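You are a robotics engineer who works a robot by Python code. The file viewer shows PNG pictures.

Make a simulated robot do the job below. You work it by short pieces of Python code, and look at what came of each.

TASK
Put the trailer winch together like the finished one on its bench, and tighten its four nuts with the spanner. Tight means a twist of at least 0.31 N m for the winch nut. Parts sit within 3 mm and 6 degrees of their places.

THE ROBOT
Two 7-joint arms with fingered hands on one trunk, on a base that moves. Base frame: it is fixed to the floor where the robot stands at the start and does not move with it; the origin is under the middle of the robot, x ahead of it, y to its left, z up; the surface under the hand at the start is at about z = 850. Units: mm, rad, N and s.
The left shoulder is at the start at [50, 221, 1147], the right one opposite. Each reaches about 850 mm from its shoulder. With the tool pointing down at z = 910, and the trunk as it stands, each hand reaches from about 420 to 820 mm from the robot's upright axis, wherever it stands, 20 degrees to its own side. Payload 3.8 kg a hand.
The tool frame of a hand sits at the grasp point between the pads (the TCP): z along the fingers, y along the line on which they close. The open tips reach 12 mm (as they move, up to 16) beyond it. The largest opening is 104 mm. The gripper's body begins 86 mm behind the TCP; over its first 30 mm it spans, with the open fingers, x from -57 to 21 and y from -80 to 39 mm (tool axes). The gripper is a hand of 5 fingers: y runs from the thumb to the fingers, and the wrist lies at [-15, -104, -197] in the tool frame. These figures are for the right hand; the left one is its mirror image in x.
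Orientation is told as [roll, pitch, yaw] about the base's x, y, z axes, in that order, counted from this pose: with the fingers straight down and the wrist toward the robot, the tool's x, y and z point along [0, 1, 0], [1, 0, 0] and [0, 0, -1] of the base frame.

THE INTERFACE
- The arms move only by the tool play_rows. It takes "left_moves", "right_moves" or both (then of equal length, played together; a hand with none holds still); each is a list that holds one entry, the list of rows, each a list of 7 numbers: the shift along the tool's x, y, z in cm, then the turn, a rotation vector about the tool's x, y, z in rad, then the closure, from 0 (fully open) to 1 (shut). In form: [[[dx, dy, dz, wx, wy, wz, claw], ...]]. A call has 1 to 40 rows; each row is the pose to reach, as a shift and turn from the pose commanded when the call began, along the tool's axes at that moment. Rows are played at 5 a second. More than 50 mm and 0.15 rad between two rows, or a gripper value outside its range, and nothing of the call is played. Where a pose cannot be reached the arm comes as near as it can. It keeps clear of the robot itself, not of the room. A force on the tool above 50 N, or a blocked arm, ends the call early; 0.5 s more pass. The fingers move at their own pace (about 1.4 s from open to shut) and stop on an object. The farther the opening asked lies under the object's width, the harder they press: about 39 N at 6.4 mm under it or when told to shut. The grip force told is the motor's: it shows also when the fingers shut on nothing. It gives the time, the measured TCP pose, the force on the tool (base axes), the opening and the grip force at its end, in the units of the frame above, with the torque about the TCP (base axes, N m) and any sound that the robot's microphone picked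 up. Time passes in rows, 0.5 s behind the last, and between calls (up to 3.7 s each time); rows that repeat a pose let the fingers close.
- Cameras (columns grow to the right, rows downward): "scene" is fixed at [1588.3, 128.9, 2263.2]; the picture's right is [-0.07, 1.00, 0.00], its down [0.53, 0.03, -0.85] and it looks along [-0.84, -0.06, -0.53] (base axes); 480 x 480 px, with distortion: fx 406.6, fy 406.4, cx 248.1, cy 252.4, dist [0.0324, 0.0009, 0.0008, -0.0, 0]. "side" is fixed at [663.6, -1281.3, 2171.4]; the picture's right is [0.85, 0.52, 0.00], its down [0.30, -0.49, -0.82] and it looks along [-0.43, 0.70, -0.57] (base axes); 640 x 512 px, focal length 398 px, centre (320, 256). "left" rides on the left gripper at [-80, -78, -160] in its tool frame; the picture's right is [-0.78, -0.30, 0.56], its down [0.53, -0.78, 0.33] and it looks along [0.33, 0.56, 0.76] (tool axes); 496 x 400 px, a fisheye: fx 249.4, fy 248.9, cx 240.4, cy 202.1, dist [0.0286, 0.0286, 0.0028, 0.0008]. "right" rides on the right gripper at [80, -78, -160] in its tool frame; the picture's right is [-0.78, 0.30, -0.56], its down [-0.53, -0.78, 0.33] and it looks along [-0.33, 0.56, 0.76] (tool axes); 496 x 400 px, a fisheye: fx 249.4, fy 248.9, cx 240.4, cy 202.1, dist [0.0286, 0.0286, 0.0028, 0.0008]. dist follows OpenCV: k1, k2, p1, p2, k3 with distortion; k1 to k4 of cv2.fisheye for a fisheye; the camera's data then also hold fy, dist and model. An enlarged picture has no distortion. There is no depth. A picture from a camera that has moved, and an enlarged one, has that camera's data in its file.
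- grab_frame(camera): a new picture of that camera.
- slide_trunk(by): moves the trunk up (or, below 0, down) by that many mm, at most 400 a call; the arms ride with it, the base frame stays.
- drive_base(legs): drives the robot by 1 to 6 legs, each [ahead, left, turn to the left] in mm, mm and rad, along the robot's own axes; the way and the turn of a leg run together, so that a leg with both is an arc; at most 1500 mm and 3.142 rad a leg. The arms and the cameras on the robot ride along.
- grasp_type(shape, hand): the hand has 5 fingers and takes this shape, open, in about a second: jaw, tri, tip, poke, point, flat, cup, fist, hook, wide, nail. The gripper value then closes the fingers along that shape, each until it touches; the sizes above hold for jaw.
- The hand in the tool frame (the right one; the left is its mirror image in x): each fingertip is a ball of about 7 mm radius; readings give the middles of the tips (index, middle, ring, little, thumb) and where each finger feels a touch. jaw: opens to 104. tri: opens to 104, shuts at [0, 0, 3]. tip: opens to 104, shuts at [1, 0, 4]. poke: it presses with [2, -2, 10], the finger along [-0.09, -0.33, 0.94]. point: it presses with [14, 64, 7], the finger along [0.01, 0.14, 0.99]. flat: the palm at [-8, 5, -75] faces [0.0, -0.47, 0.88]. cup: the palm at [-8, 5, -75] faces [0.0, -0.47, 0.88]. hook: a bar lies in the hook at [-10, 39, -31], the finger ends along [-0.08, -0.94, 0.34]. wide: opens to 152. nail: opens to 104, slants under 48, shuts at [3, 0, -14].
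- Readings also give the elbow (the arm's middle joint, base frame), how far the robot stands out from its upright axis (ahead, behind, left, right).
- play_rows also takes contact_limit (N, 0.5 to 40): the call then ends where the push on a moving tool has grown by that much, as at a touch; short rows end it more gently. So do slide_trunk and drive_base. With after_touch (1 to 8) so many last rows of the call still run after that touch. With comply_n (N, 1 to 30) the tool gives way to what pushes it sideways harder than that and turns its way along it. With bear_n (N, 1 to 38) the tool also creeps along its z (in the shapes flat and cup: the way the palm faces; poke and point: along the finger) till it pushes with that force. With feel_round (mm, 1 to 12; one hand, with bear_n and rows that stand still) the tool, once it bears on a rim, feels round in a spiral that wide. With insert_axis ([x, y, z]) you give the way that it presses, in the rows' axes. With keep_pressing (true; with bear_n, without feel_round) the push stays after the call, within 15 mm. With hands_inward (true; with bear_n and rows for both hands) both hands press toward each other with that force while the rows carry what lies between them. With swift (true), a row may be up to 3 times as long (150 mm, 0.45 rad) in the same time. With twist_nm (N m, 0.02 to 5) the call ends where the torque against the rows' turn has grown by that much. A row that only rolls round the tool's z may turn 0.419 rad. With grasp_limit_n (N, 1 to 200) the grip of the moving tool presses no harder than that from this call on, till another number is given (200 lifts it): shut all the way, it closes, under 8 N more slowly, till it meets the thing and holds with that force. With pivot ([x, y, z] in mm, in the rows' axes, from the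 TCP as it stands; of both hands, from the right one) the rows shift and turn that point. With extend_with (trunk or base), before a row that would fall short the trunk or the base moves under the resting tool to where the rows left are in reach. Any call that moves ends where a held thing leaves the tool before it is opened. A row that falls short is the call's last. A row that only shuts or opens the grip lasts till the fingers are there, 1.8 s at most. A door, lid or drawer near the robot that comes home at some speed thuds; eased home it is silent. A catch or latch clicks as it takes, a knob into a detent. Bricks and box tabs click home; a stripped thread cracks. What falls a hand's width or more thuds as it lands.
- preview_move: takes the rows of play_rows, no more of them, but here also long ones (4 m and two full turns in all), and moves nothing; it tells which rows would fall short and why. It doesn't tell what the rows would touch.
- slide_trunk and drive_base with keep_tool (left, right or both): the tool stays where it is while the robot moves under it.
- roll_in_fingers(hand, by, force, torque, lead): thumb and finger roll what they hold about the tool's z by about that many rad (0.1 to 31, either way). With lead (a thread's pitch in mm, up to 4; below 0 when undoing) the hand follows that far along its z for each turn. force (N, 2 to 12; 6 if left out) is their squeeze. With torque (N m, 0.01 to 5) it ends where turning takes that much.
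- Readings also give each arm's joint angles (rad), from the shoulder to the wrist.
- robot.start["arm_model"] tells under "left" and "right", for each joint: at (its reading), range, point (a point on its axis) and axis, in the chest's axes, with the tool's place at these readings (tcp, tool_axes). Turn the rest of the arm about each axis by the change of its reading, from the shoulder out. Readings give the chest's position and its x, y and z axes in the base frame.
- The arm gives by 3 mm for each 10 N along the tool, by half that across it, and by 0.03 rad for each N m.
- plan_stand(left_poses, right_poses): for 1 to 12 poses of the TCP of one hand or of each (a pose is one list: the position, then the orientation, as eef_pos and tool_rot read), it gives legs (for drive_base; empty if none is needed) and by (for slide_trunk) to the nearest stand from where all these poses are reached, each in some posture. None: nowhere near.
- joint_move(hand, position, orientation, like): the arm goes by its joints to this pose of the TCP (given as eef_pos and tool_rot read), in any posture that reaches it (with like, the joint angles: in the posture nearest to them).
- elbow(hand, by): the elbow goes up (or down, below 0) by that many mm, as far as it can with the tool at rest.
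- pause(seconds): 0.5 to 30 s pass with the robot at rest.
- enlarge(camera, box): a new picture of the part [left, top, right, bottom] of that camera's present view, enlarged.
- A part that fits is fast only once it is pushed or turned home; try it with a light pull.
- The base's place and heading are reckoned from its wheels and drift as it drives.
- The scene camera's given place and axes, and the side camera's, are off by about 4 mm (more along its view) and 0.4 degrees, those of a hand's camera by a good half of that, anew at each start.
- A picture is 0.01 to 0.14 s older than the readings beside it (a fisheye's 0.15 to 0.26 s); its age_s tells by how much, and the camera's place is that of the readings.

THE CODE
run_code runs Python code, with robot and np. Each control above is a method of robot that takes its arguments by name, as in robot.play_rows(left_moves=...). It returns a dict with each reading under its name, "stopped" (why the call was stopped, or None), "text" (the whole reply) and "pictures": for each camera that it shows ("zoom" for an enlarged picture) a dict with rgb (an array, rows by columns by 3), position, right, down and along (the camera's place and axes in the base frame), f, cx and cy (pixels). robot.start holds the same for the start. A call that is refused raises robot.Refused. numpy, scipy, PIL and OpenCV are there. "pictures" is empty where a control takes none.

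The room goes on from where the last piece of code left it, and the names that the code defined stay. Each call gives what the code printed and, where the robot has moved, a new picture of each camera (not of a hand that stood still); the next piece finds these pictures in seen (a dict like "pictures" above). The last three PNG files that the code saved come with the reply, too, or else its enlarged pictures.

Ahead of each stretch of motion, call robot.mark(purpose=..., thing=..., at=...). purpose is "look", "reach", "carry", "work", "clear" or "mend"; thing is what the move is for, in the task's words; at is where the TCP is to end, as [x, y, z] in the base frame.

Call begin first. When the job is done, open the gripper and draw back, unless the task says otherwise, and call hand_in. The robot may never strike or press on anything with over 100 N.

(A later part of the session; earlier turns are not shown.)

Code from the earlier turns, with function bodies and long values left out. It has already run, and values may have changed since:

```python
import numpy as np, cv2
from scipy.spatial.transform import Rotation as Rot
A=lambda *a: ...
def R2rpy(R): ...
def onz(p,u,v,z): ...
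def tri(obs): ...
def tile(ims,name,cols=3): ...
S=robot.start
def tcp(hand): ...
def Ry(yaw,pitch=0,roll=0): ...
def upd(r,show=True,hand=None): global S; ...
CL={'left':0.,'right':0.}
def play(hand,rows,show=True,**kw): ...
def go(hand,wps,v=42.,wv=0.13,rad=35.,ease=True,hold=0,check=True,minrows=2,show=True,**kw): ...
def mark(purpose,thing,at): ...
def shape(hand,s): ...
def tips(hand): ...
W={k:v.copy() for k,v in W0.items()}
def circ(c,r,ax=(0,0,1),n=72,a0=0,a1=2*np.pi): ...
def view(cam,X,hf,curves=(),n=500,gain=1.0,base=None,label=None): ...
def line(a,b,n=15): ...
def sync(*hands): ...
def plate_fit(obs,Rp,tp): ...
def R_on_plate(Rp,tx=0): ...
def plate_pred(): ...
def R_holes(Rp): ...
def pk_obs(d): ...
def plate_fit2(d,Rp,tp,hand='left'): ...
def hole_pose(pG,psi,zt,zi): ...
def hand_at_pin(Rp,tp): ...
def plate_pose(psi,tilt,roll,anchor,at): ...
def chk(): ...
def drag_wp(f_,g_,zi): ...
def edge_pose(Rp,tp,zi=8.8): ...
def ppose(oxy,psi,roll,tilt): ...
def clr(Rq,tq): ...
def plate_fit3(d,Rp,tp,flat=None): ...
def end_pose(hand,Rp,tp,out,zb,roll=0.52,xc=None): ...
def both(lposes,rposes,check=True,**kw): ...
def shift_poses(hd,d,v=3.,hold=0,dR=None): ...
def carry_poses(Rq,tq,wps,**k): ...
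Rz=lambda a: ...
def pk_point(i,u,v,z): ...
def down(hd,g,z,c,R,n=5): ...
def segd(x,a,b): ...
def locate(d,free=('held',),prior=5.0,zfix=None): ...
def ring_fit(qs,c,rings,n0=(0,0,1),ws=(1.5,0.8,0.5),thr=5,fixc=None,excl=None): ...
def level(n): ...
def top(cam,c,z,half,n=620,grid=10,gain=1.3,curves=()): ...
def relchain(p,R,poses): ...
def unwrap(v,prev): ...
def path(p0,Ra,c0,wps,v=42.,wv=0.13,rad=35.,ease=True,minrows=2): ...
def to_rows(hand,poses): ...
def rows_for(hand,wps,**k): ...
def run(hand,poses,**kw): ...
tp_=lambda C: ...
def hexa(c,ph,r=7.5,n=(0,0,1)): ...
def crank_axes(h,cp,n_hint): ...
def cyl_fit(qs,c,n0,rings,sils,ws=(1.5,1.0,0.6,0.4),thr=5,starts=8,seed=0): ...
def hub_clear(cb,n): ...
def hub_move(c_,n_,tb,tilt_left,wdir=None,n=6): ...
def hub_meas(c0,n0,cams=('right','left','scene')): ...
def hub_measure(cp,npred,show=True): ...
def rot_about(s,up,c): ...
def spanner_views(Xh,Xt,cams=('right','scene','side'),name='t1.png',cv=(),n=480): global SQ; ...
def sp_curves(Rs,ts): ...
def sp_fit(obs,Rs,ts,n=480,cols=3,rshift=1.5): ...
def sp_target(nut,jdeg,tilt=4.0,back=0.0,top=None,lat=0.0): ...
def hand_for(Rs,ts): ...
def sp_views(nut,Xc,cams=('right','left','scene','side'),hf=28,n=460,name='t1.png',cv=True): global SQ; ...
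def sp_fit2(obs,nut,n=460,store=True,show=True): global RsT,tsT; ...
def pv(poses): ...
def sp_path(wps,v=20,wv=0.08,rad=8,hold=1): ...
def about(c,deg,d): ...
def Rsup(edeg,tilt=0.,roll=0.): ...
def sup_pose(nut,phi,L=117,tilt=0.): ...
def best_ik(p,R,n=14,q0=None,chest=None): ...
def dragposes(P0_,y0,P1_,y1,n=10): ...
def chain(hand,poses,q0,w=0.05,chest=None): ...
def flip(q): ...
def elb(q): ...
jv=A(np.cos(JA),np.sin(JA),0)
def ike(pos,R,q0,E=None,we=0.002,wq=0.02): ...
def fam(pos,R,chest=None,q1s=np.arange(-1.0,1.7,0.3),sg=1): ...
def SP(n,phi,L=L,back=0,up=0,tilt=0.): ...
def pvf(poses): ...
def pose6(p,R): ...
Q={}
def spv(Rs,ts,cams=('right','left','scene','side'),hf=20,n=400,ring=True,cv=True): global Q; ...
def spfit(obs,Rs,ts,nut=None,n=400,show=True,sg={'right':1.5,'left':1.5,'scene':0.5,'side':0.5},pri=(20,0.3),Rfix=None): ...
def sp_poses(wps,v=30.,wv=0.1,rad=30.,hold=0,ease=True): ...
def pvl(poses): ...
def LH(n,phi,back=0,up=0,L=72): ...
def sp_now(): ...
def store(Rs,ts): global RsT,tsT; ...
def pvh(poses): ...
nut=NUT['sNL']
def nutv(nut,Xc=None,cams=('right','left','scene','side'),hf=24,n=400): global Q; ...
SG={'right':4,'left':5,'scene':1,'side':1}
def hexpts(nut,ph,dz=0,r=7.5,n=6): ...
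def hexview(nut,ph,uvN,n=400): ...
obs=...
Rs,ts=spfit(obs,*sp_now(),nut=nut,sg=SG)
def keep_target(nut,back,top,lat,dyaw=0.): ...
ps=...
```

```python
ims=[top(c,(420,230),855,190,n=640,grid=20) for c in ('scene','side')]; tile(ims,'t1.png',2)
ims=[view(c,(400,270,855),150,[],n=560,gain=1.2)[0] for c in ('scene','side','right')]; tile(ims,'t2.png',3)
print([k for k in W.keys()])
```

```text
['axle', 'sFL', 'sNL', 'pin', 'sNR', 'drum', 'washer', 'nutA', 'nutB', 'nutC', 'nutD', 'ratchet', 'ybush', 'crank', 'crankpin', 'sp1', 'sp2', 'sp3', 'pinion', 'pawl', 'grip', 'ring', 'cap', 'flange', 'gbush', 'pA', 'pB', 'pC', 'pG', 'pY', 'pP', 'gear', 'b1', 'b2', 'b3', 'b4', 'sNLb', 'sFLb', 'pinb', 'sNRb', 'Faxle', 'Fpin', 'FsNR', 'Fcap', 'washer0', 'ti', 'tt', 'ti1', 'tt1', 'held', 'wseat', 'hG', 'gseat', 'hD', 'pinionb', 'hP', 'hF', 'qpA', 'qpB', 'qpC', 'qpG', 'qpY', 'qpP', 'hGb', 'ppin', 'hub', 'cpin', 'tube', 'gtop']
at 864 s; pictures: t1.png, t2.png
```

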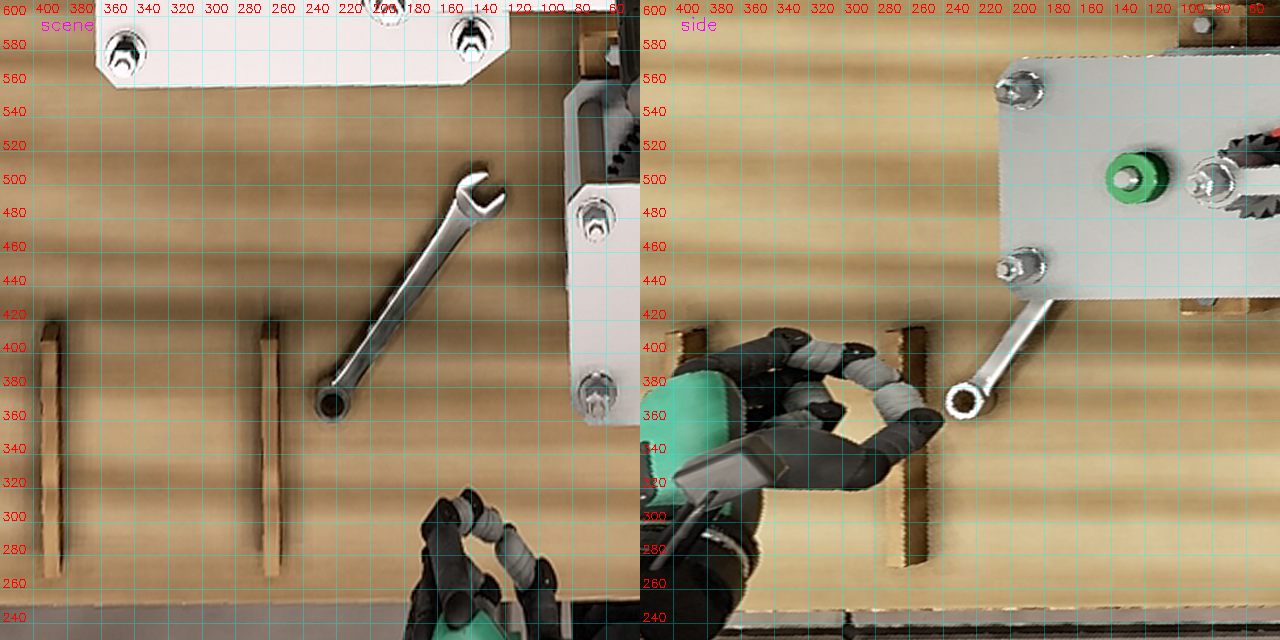

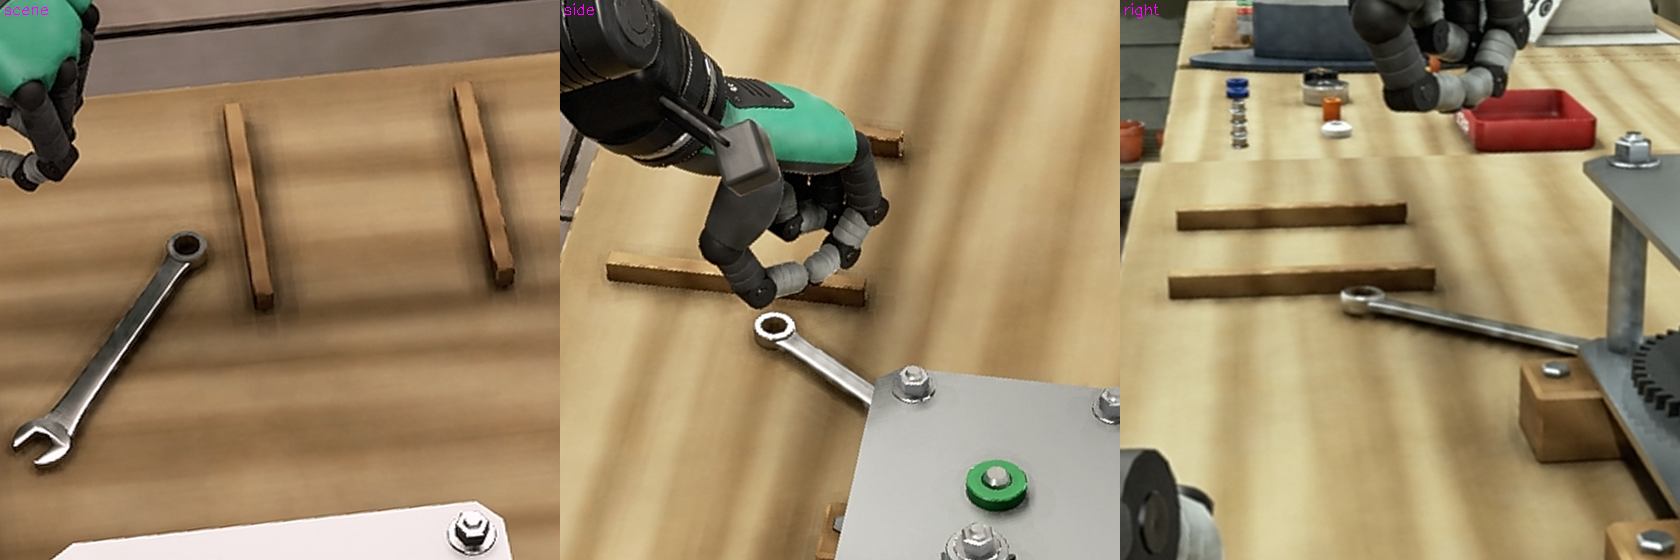

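```python
pl,Rl=tcp('left'); hov=A(372,221,890); Rh=Ry(np.radians(24))
mark('mend','spanner (reach for its ring to prop it on the rail)',hov)
go('left',[(A(380,200,935),Ry(np.radians(30)),0.7),(hov,Rh,0.69)],v=24,wv=0.09,rad=40,hold=3)
sync('left'); T=tips('left'); print(tcp('left')[0],T[[0,4]])
Rs=Rot.from_euler('z',np.radians(-35.5)).as_matrix(); ts=A(495,134,855.2); spv(Rs,ts,hf=30)
ims=[top(c,(390,235),864,70,n=560,grid=10) for c in ('scene','left','side')]; tile(ims,'t2.png',3)
```

```text
L t 866.6 pos [371.2, 220.8, 891.2] rot [0.002, 0.002, 0.422] F [-0.2, -0.7, -1.2] T [-0.01, 0.0, -0.03] w 32.6 gf 0.1
    left_mean force: [0.27, -0.13, 0.21] | right_mean force: [0.14, -0.24, -0.31] | left joints allow a turn about the tool's z of: [1.047, -1.396]
[371.49 221.14 891.2 ] [[393.46 228.41 905.68]
 [351.02 209.39 905.72]]
at 867 s; pictures: scene, left, side, t1.png, t2.png
```

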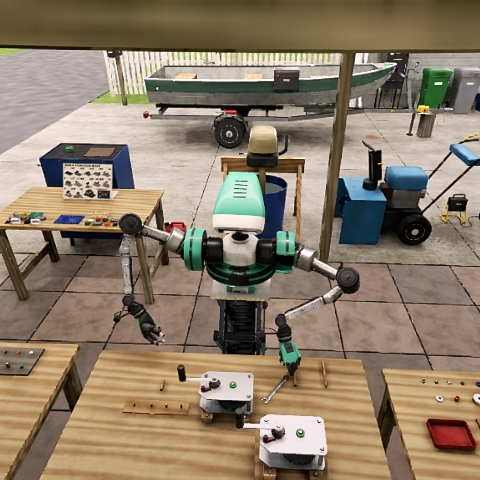

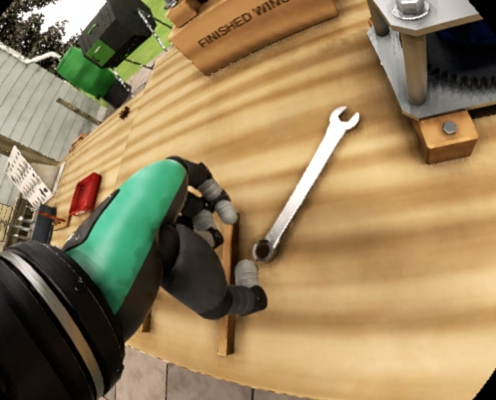

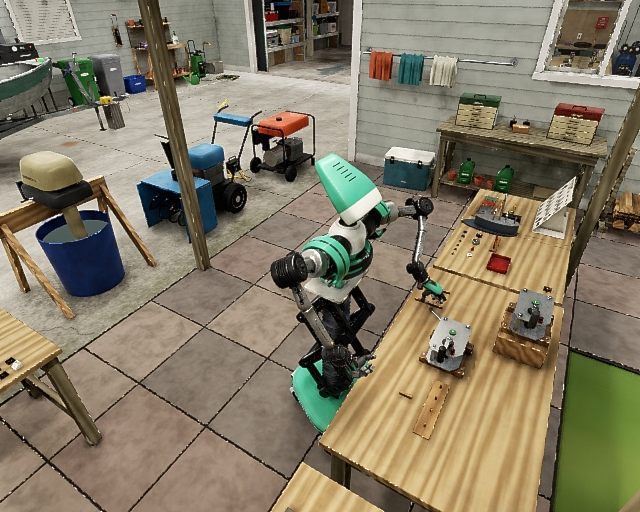

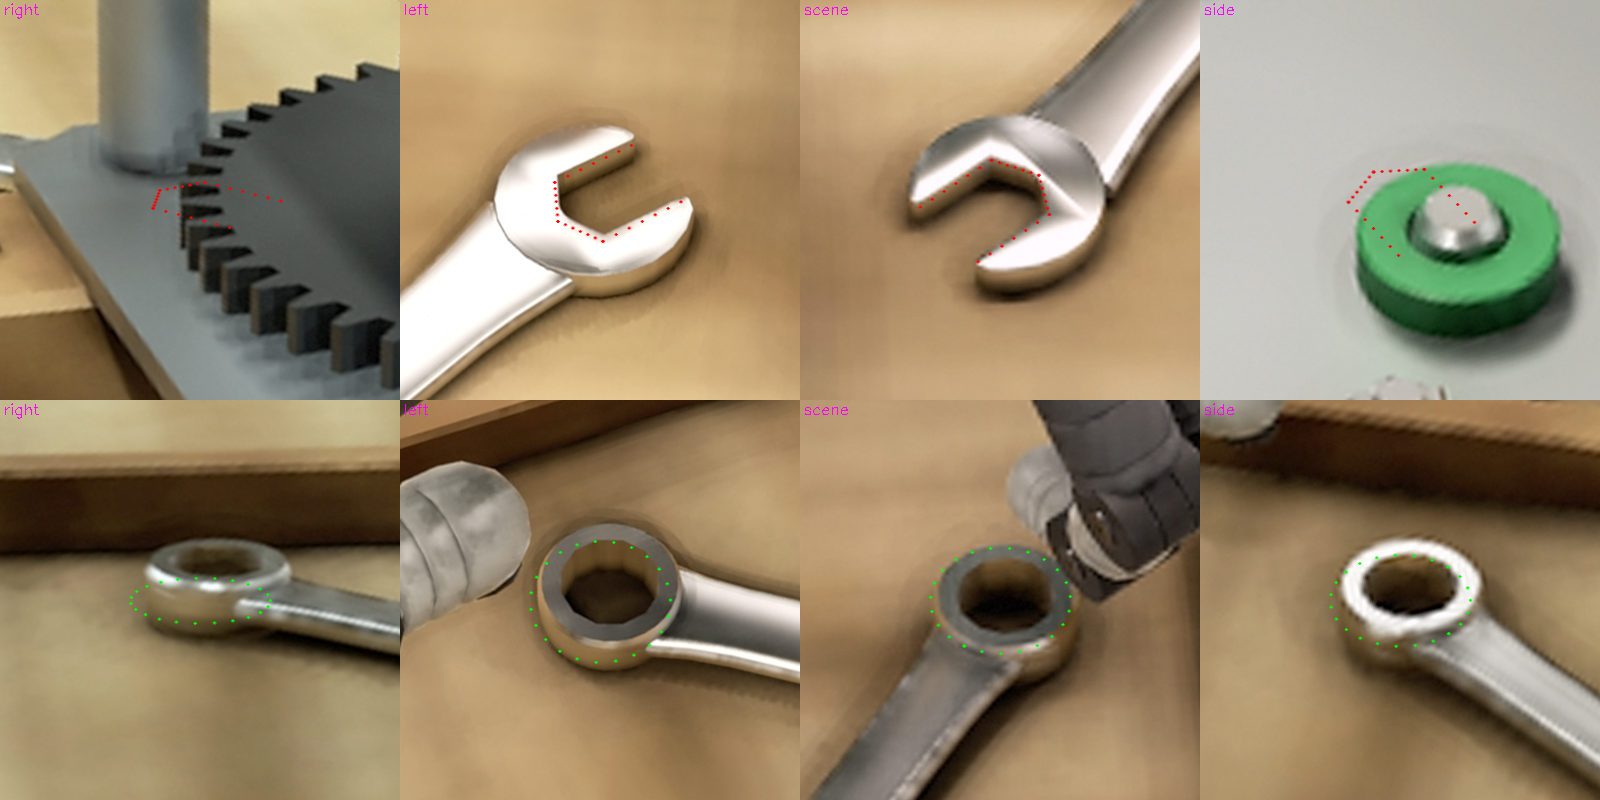

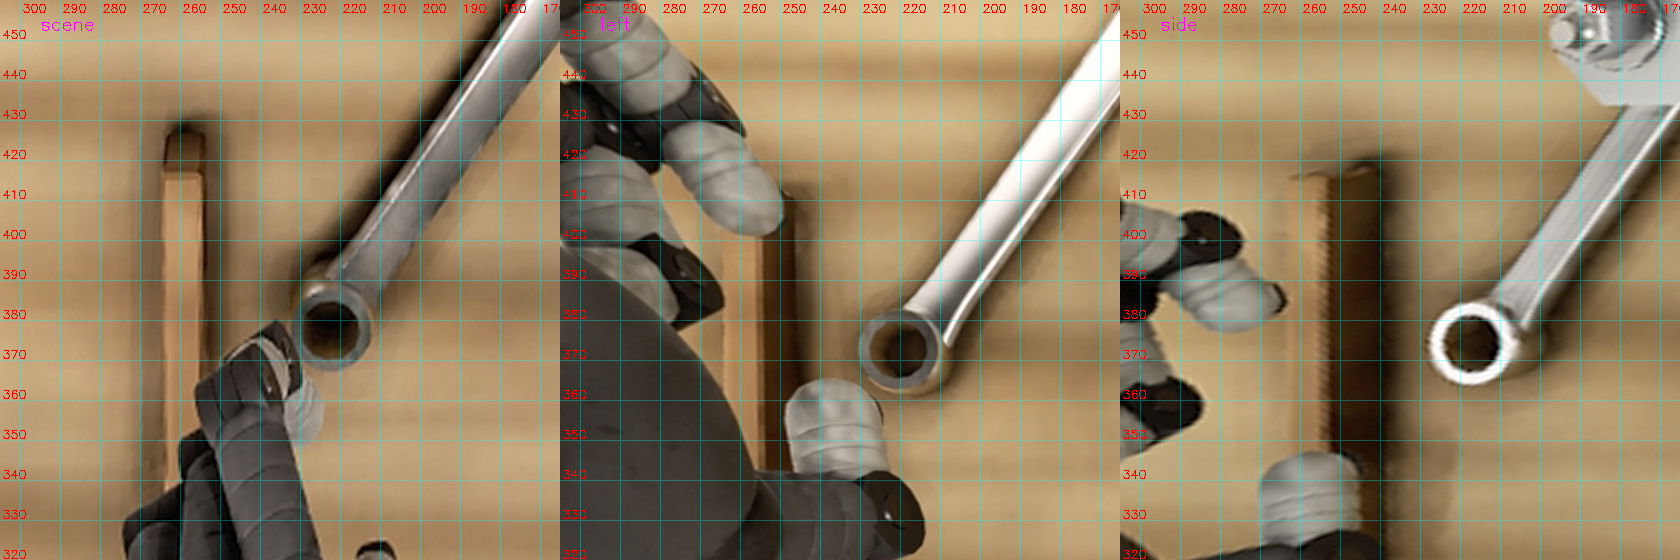

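```python
Xr,e=tri([(Q['ring','left'],208,181),(Q['ring','scene'],204,195),(Q['ring','side'],211,183)]); print(Xr,e,onz(Q['ring','left'],208,181,Xr[2]))
pl,Rl=tcp('left'); mid=(T[0]+T[4])/2; Xl=onz(Q['ring','left'],208,181,Xr[2]); Xm=(Xr+Xl)/2
Pg=A(pl[0]+Xm[0]-mid[0],pl[1]+Xm[1]-mid[1],840.8)+0.7*Rl[:,0]; print(Pg)
mark('mend','spanner (pinch its ring)',Pg+[0,0,2])
go('left',[(Pg+[0,0,26],Rh,0.7),(Pg+[0,0,9],Rh,0.7)],v=13,ease=False,rad=8,show=False)
r=go('left',[(Pg,Rh,0.7)],v=2.2,ease=False,contact_limit=3)
if S['left_eef_pos'][2]<845:
    r=robot.play_rows(left_moves=[[[0,0,0,0,0,0,1.0]]*3],grasp_limit_n=5,bear_n=3); CL['left']=1.0; upd(r,True,'left'); print(S['left_fingertips'])
ims=[view(c,Xr,34,[],n=400,gain=1.3)[0] for c in ('left','right','scene','side')]; tile(ims,'t1.png',4)
```

```text
[373.28 222.62 859.59] [0.25 0.22 0.08] [373.28 222.91 859.59]
[372.24 225.64 840.8 ]
L t 869.5 pos [372.5, 226.2, 843.9] rot [0.0, -0.007, 0.416] F [0.3, 0.5, 2.1] T [-0.02, -0.06, 0.03] w 32.1 gf 0.1
STOPPED: stopped in row 4 (left hand): the force on the tool changed by as much as was asked; the commanded pose now lies on the row's line, as far along as the tool got
    left_touch: [[-6.6, 18.5, -8.0], -, -, -, -] | left joints allow a turn about the tool's z of: [1.047, -1.571] | stopped in row 4 (left hand): the force on the tool changed by as much as was asked; the commanded pose now lies on the row's line, as far along as the tool got
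L t 871.3 pos [372.1, 226.1, 843.8] rot [0.002, -0.001, 0.416] F [-0.5, -0.1, 3.7] T [0.02, -0.08, 0.01] w 16.5 gf 5.3
    left_mean force: [-0.3, 0.45, 3.66] | left_touch: [[-4.3, 11.7, -11.2], -, -, -, [-3.1, -10.8, -15.3]] | right_mean force: [-0.04, 0.14, 0.11] | left joints allow a turn about the tool's z of: [1.047, -1.571]
[[-3.0, 15.3, -13.7], [8.3, -2.9, -55.8], [24.8, -5.4, -63.5], [36.5, -8.0, -67.2], [-2.5, -17.5, -15.1]]
at 871 s; pictures: scene, left, side, t1.png
```

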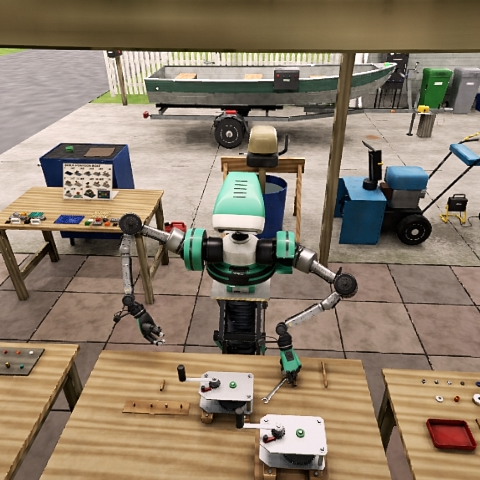

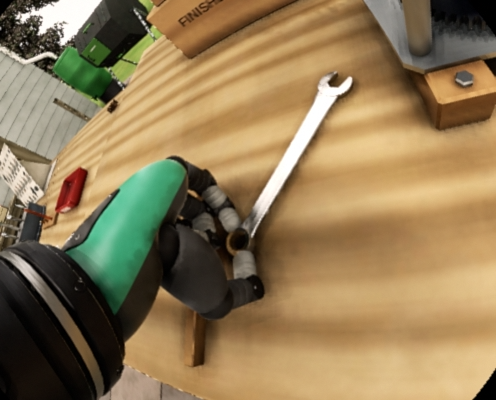

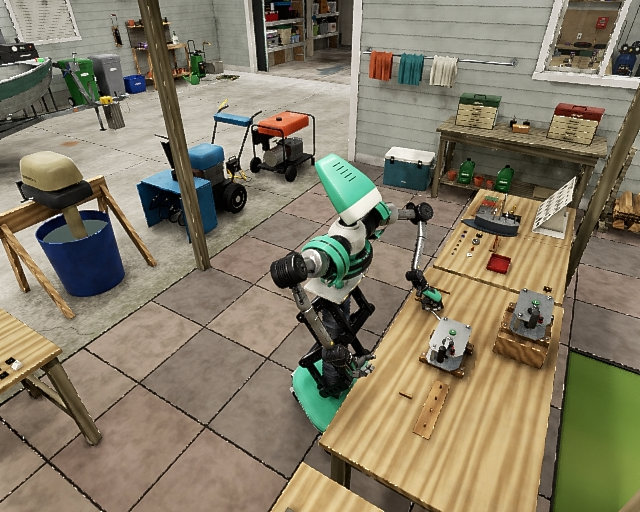

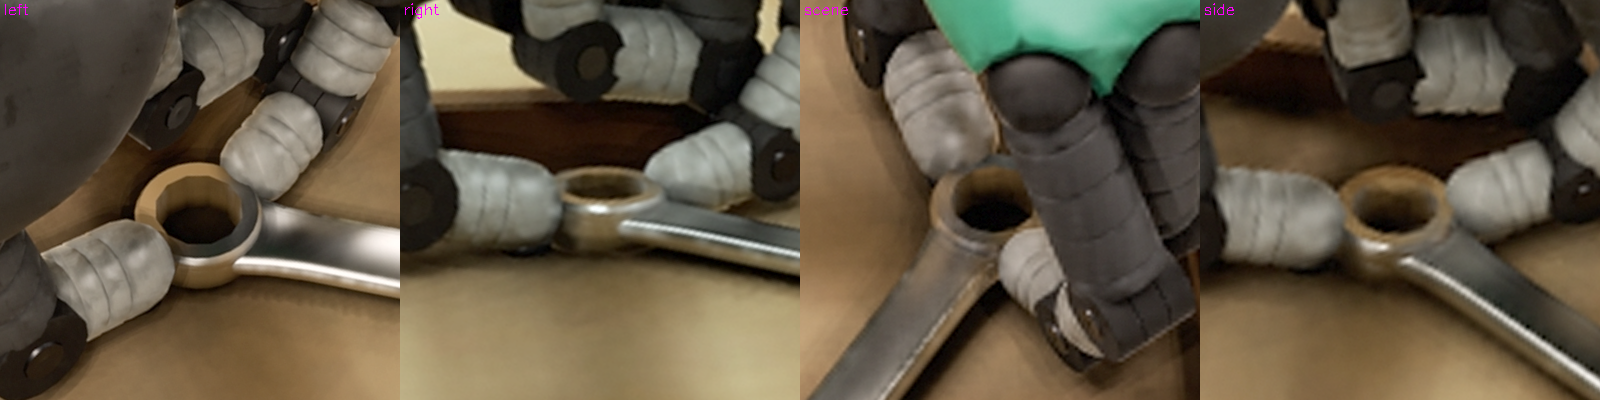

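```python
pl,Rl=tcp('left')
def Rsp(yaw,tilt,roll=0.): return Rot.from_euler('ZYX',np.radians([yaw,tilt,roll])).as_matrix()
R00=Rsp(-35.8,1.0); r0=A(373.3,222.7,859.8)
def ringpose(xy,yaw,lift):
    R_=Rsp(yaw,1.0+np.degrees(np.arcsin(lift/161.))); D=R_@R00.T; r=A(xy[0],xy[1],r0[2]+lift)
    return (r+D@(pl-r0),D@Rl,1.0)
wps=[ringpose((373,222.7),-36,21),ringpose((358,285),-63,21),ringpose((358,285),-63,15.2)]
ps=path(pl,Rl,1.0,wps,v=9,wv=0.06,rad=(7,4)); ps+=[ps[-1]]*2; print(len(ps),pvh(ps)); print(A([q[0] for q in ps]).round(0).T)
mark('mend','spanner (prop its tail on the rail)',ps[-1][0]); run('left',ps); print(S['left_fingertips'])
ims=[view(c,(385,235,862),95,[],n=400,gain=1.3)[0] for c in ('left','right','scene','side')]+[view(c,(365,272,868),32,[],n=400,gain=1.3)[0] for c in ('left','right','scene','side')]; tile(ims,'t1.png',4)
```

```text
15 every row is in reach
[[372. 371. 370. 369. 367. 366. 364. 363. 361. 360. 358. 358. 358. 358. 358.]
 [226. 227. 228. 235. 242. 250. 257. 265. 272. 280. 287. 290. 290. 290. 290.]
 [847. 854. 862. 865. 865. 865. 865. 865. 865. 865. 865. 862. 859. 859. 859.]]
L t 874.4 pos [357.6, 290.1, 858.1] rot [0.083, 0.043, -0.047] F [-0.2, 0.6, 0.6] T [0.03, 0.0, 0.01] w 15.0 gf 3.0
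    left_mean force: [0.28, 0.26, 0.93] | left_touch: [[-4.2, 9.7, -12.9], -, -, -, [-4.2, -10.5, -14.8]] | right_mean force: [0.09, 0.07, 0.35] | left joints allow a turn about the tool's z of: [0.524, -2.094]
[[-3.6, 15.1, -13.0], [8.3, -4.1, -53.2], [25.0, -6.3, -60.4], [36.6, -7.1, -66.3], [-3.1, -17.0, -14.6]]
at 874 s; pictures: scene, left, side, t1.png
```

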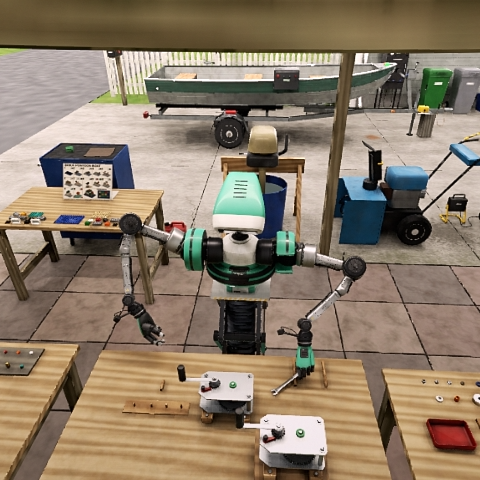

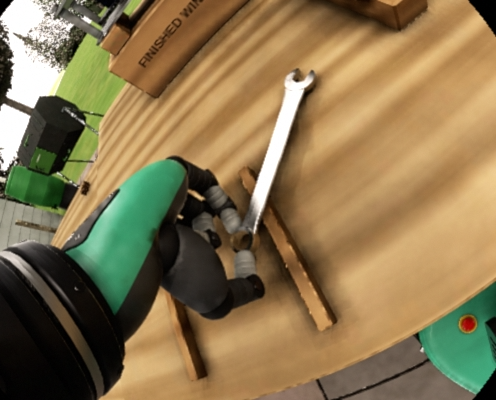

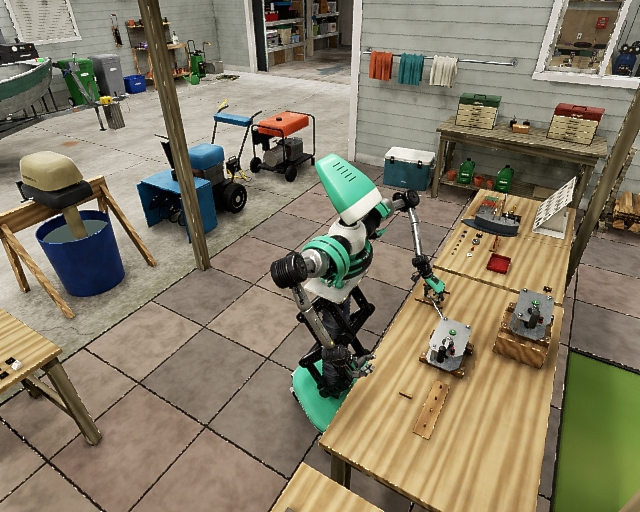

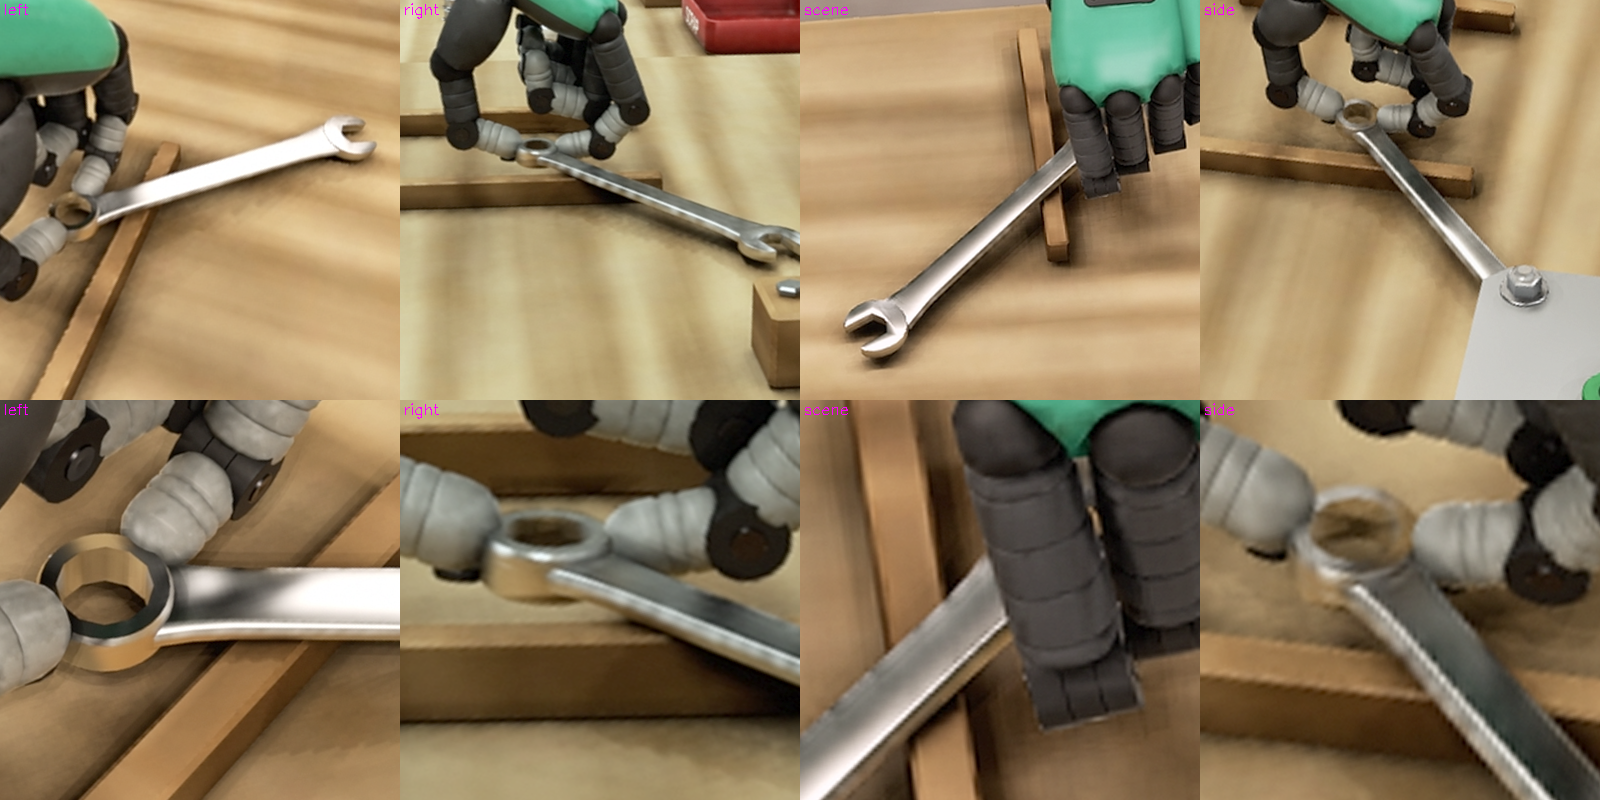

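```python
pl,Rl=tcp('left'); mark('clear','spanner',(408,228,915))
play('left',[[0,0,0,0,0,0,c] for c in (0.8,0.68)],show=False)
Rt=Rsp(-48,6.6)@np.diag([-1,1,-1.]); print(R2rpy(Rt))
hov=A(412,224,912)
go('left',[(pl+[0,0,30],Rl,0.68),(hov,Rt,0.68)],v=22,wv=0.12,rad=15,show=False)
shape('left','tri')
sync('left'); print(tcp('left')[0])
Rs=Rsp(-48,6.6); ts=A(459,172,856.3); spv(Rs,ts,hf=30)
```

```text
[0.12 0.   0.73]
left tri [[-8.8, 56.0, 3.1], [9.7, 52.5, 3.9], [25.6, -6.8, -56.3], [37.1, -8.2, -61.8], [-0.9, -59.0, 2.2]] 92.9
[412.55 223.48 911.79]
at 879 s; pictures: scene, left, side, t1.png
```

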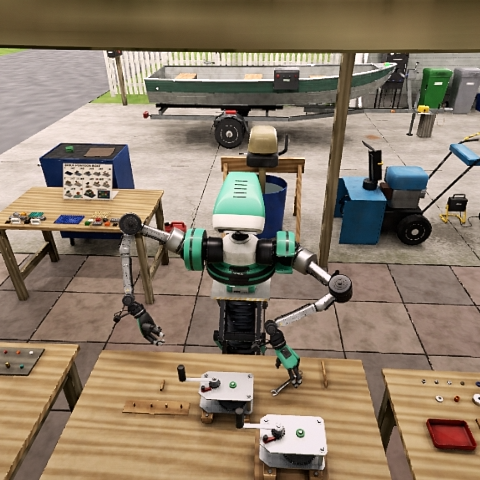

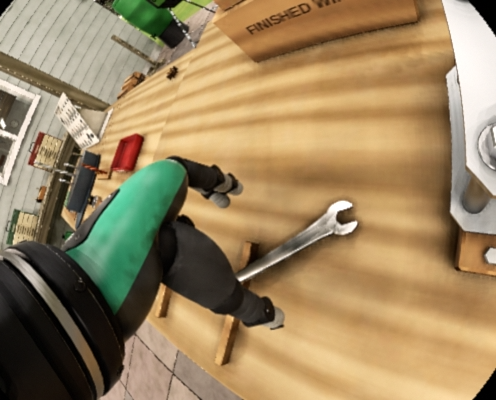

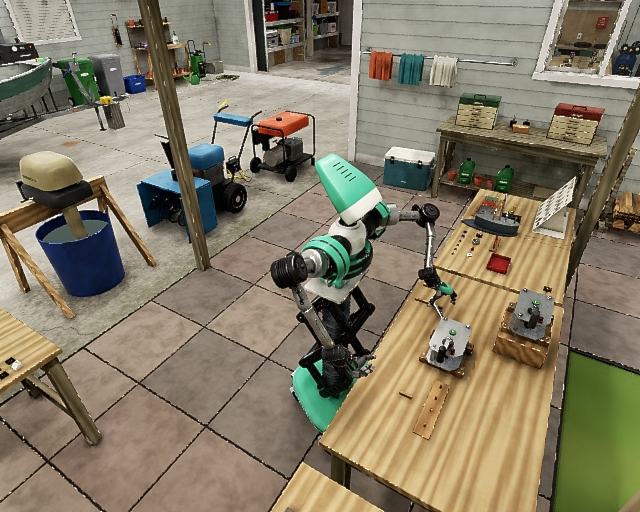

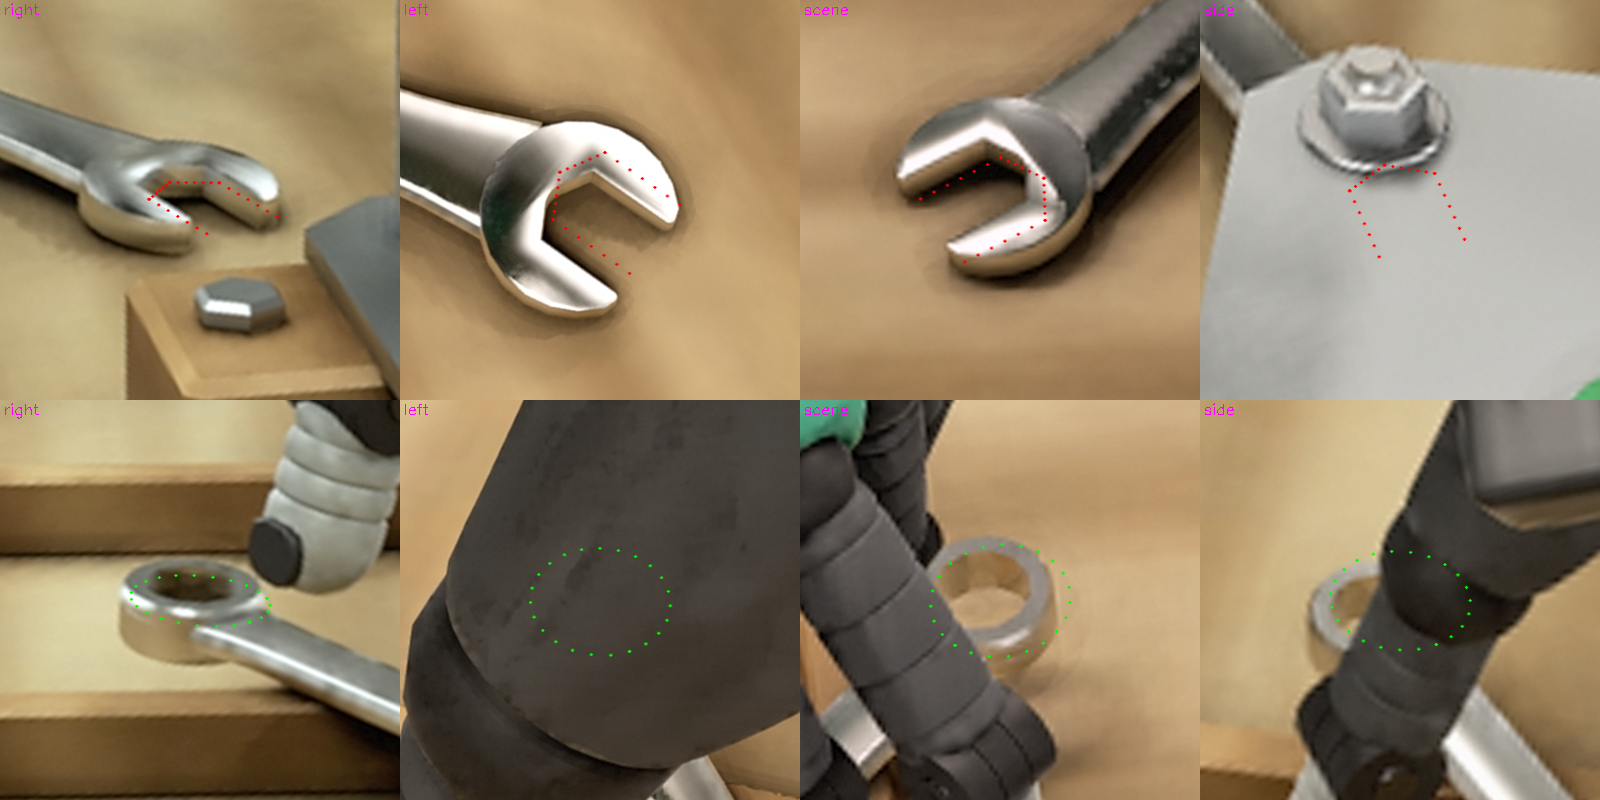

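```python
obs={'right':{'A':(266,204),'B':(190,222),'R':(189,585)},
 'left':{'A':(669,223),'C':(592,171),'E':(548,197),'D':(541,240),'B':(617,291)},
 'scene':{'B':(903,178),'D':(987,141),'E':(1028,165),'A':(951,247),'R':(982,590)}}
Rs,ts=spfit(obs,Rs,ts,sg={'right':3,'left':1.5,'scene':0.5,'side':0.5})
for s_ in (0,72,76,110,151.5): print(s_,ts+Rs@A(-s_,0,-2.75))
ims=[]
for c in ('left','right','scene','side'):
    im,q=view(c,ts+Rs@A(-90,0,-2),45,[line(ts+Rs@A(-140,6.5,-0.5),ts+Rs@A(-20,6.5,-0.5),30),line((330,254.3,864),(417,254.3,864),20),line(ts+Rs@A(-140,-6.5,-0.5),ts+Rs@A(-20,-6.5,-0.5),30)],n=400,gain=1.4); ims.append(im)
tile(ims,'t1.png',4)
```

```text
jaw at [455.99 169.97 856.28] jaw dir,tilt(down+),roll [-63.25   6.46  -1.39] shank [-48.15   6.59   0.33] sd deg [0.58 0.65 0.23]
 res [1.4 4.8 0.7 1.1 1.5 7.6 1.5 2.7 3.7 0.8 1.7 1.2 0.8] view shifts [ 0.8 -2.7 -0.  -0.1 -0.1 -0. ]
0 [455.79 170.21 853.54]
72 [408.07 223.49 861.81]
76 [405.42 226.45 862.27]
110 [382.89 251.61 866.18]
151.5 [355.38 282.32 870.94]
at 879 s; pictures: t2.png, t1.png
```

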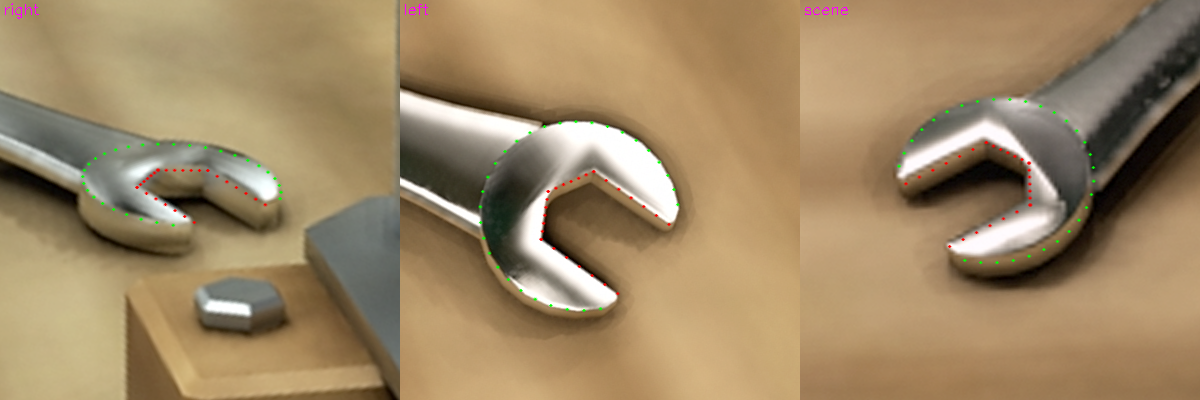

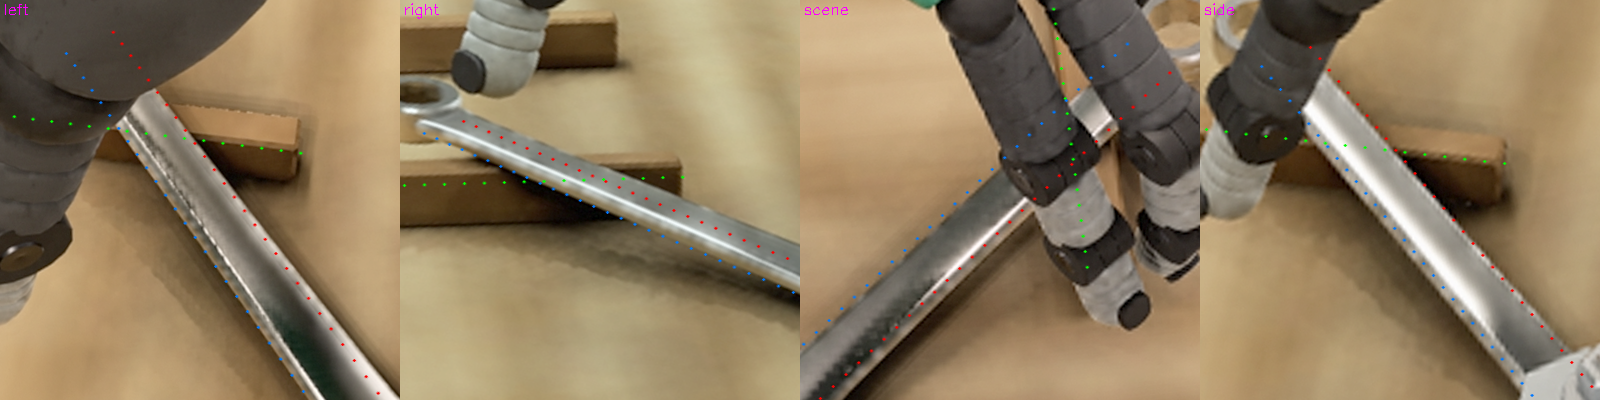

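```python
Rt=Rsp(-48.15,6.59)@np.diag([-1,1,-1.]); G=ts+Rs@A(-73,0,-2.75); Pg=G-Rt@A(0,-0.3,2.6); print(Pg)
mark('reach','spanner',Pg)
pl,Rl=tcp('left'); zt=Rt[:,2]
ps=[(pl+(Pg-18*zt-pl)*t,Rt,c) for t,c in zip((0.1,0.25,0.42,0.6,0.76,0.9,0.98,1,1,1),(0.15,0.3,0.45,0.6,0.72,0.8,0.8,0.8,0.8,0.8))]
run('left',ps); print(S['left_fingertips'])
def tipv(X,hf=26):
    global Q
    sync('left'); T=tips('left'); ims=[]; Q={}
    for c in ('left','right','scene','side'):
        im,q=view(c,X,hf,[line(ts+Rs@A(-110,0,-0.5),ts+Rs@A(-40,0,-0.5),30),np.vstack([circ(t,0.3,n=4) for t in T[[0,1,4]]])],n=400,gain=1.4); Q[c]=q; ims.append(im)
    tile(ims,'t1.png',4); print('tips in spanner frame',(T[[0,1,4]]-ts)@Rs)
tipv(G+[0,0,9])
```

```text
[407.83 224.21 864.51]
L t 881.7 pos [409.6, 222.2, 883.2] rot [0.117, 0.004, 0.735] F [-0.8, 1.1, 0.5] T [0.0, 0.02, 0.0] w 21.8 gf 0.1
    left_mean force: [0.29, -0.1, 0.08] | right_mean force: [-0.07, 0.28, 0.1] | left joints allow a turn about the tool's z of: [1.396, -1.222]
[[-10.1, 17.1, 3.0], [9.0, 16.4, 5.0], [25.6, -6.8, -56.3], [36.4, -8.7, -61.6], [0.0, -17.9, 2.7]]
tips in spanner frame [[-62.23  18.16  15.17]
 [-81.33  17.37  13.17]
 [-72.19 -16.87  15.78]]
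at 882 s; pictures: scene, left, side, t1.png
```

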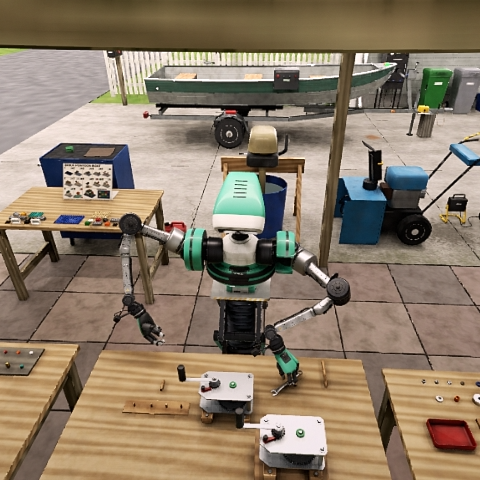

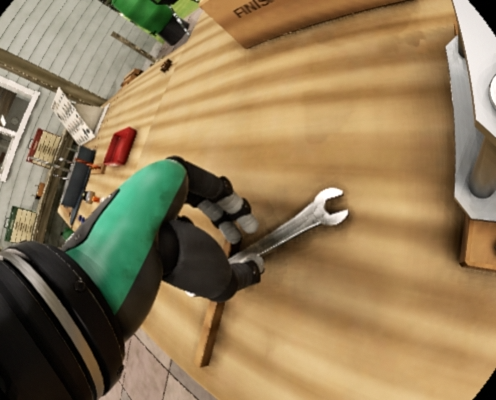

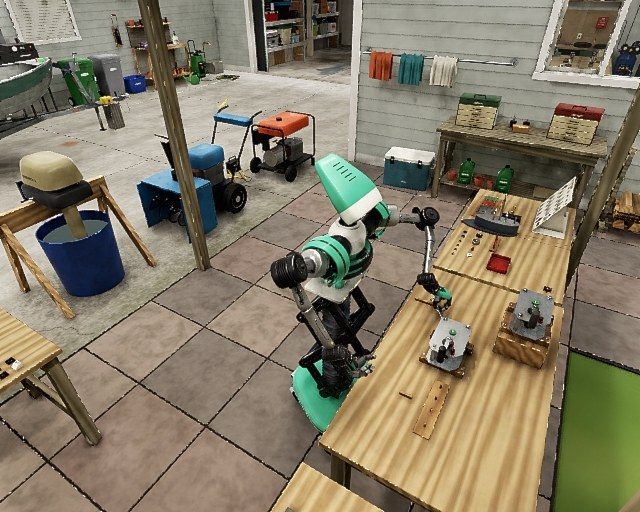

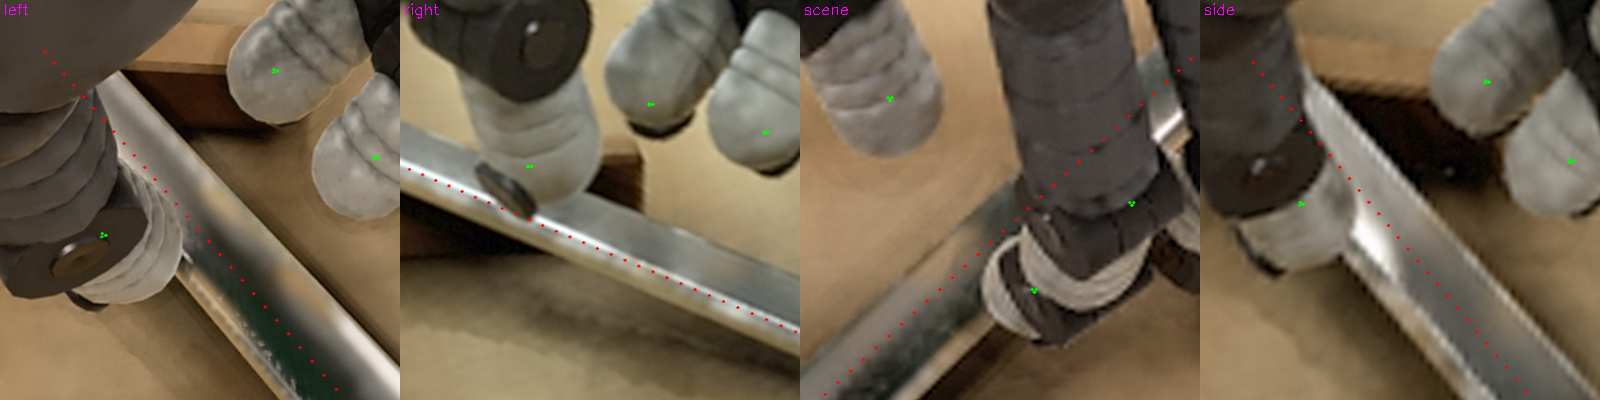

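```python
pl,Rl=tcp('left'); Rg=Rsp(-48.15,9.0)@np.diag([-1,1,-1.]); Pg=pl-17.8*Rs[:,2]-0.4*Rs[:,1]-0.8*Rs[:,0]
go('left',[(Pg,Rg,0.8)],v=4,ease=False,contact_limit=4)
print(Pg,S['left_fingertips'])
if not S.get('stopped'):
    play('left',[[0,0,0,0,0,0,1.0]]*4,grasp_limit_n=7); print(S['left_fingertips'])
tipv(G,22)
```

```text
L t 883.2 pos [407.7, 224.9, 865.1] rot [0.156, -0.003, 0.732] F [0.5, 0.2, 0.7] T [-0.01, -0.01, 0.0] w 21.7 gf 0.1
    left joints allow a turn about the tool's z of: [1.396, -1.222]
[408.09 224.42 865.19] [[-8.4, 17.0, 4.0], [9.0, 16.4, 5.0], [25.1, -6.1, -54.7], [36.4, -8.7, -61.6], [0.0, -17.9, 2.7]]
L t 884.8 pos [407.4, 224.7, 865.1] rot [0.157, -0.003, 0.729] F [-0.2, 0.1, -0.4] T [0.01, -0.03, -0.01] w 9.9 gf 6.4
    left_mean force: [0.11, 0.04, 0.06] | left_touch: [[-8.9, 7.1, 3.7], [7.2, 5.7, 4.3], -, -, [-0.3, -7.1, 2.6]] | right_mean force: [-0.04, -0.05, 0.21] | left joints allow a turn about the tool's z of: [1.396, -1.222]
[[-8.0, 12.4, 3.4], [9.5, 11.6, 3.8], [24.9, -7.0, -62.2], [35.4, -8.1, -68.1], [-1.2, -14.1, 3.3]]
tips in spanner frame [[-65.97  13.36  -3.87]
 [-83.47  12.59  -3.56]
 [-72.8  -13.13  -3.44]]
at 885 s; pictures: scene, left, side, t1.png
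```

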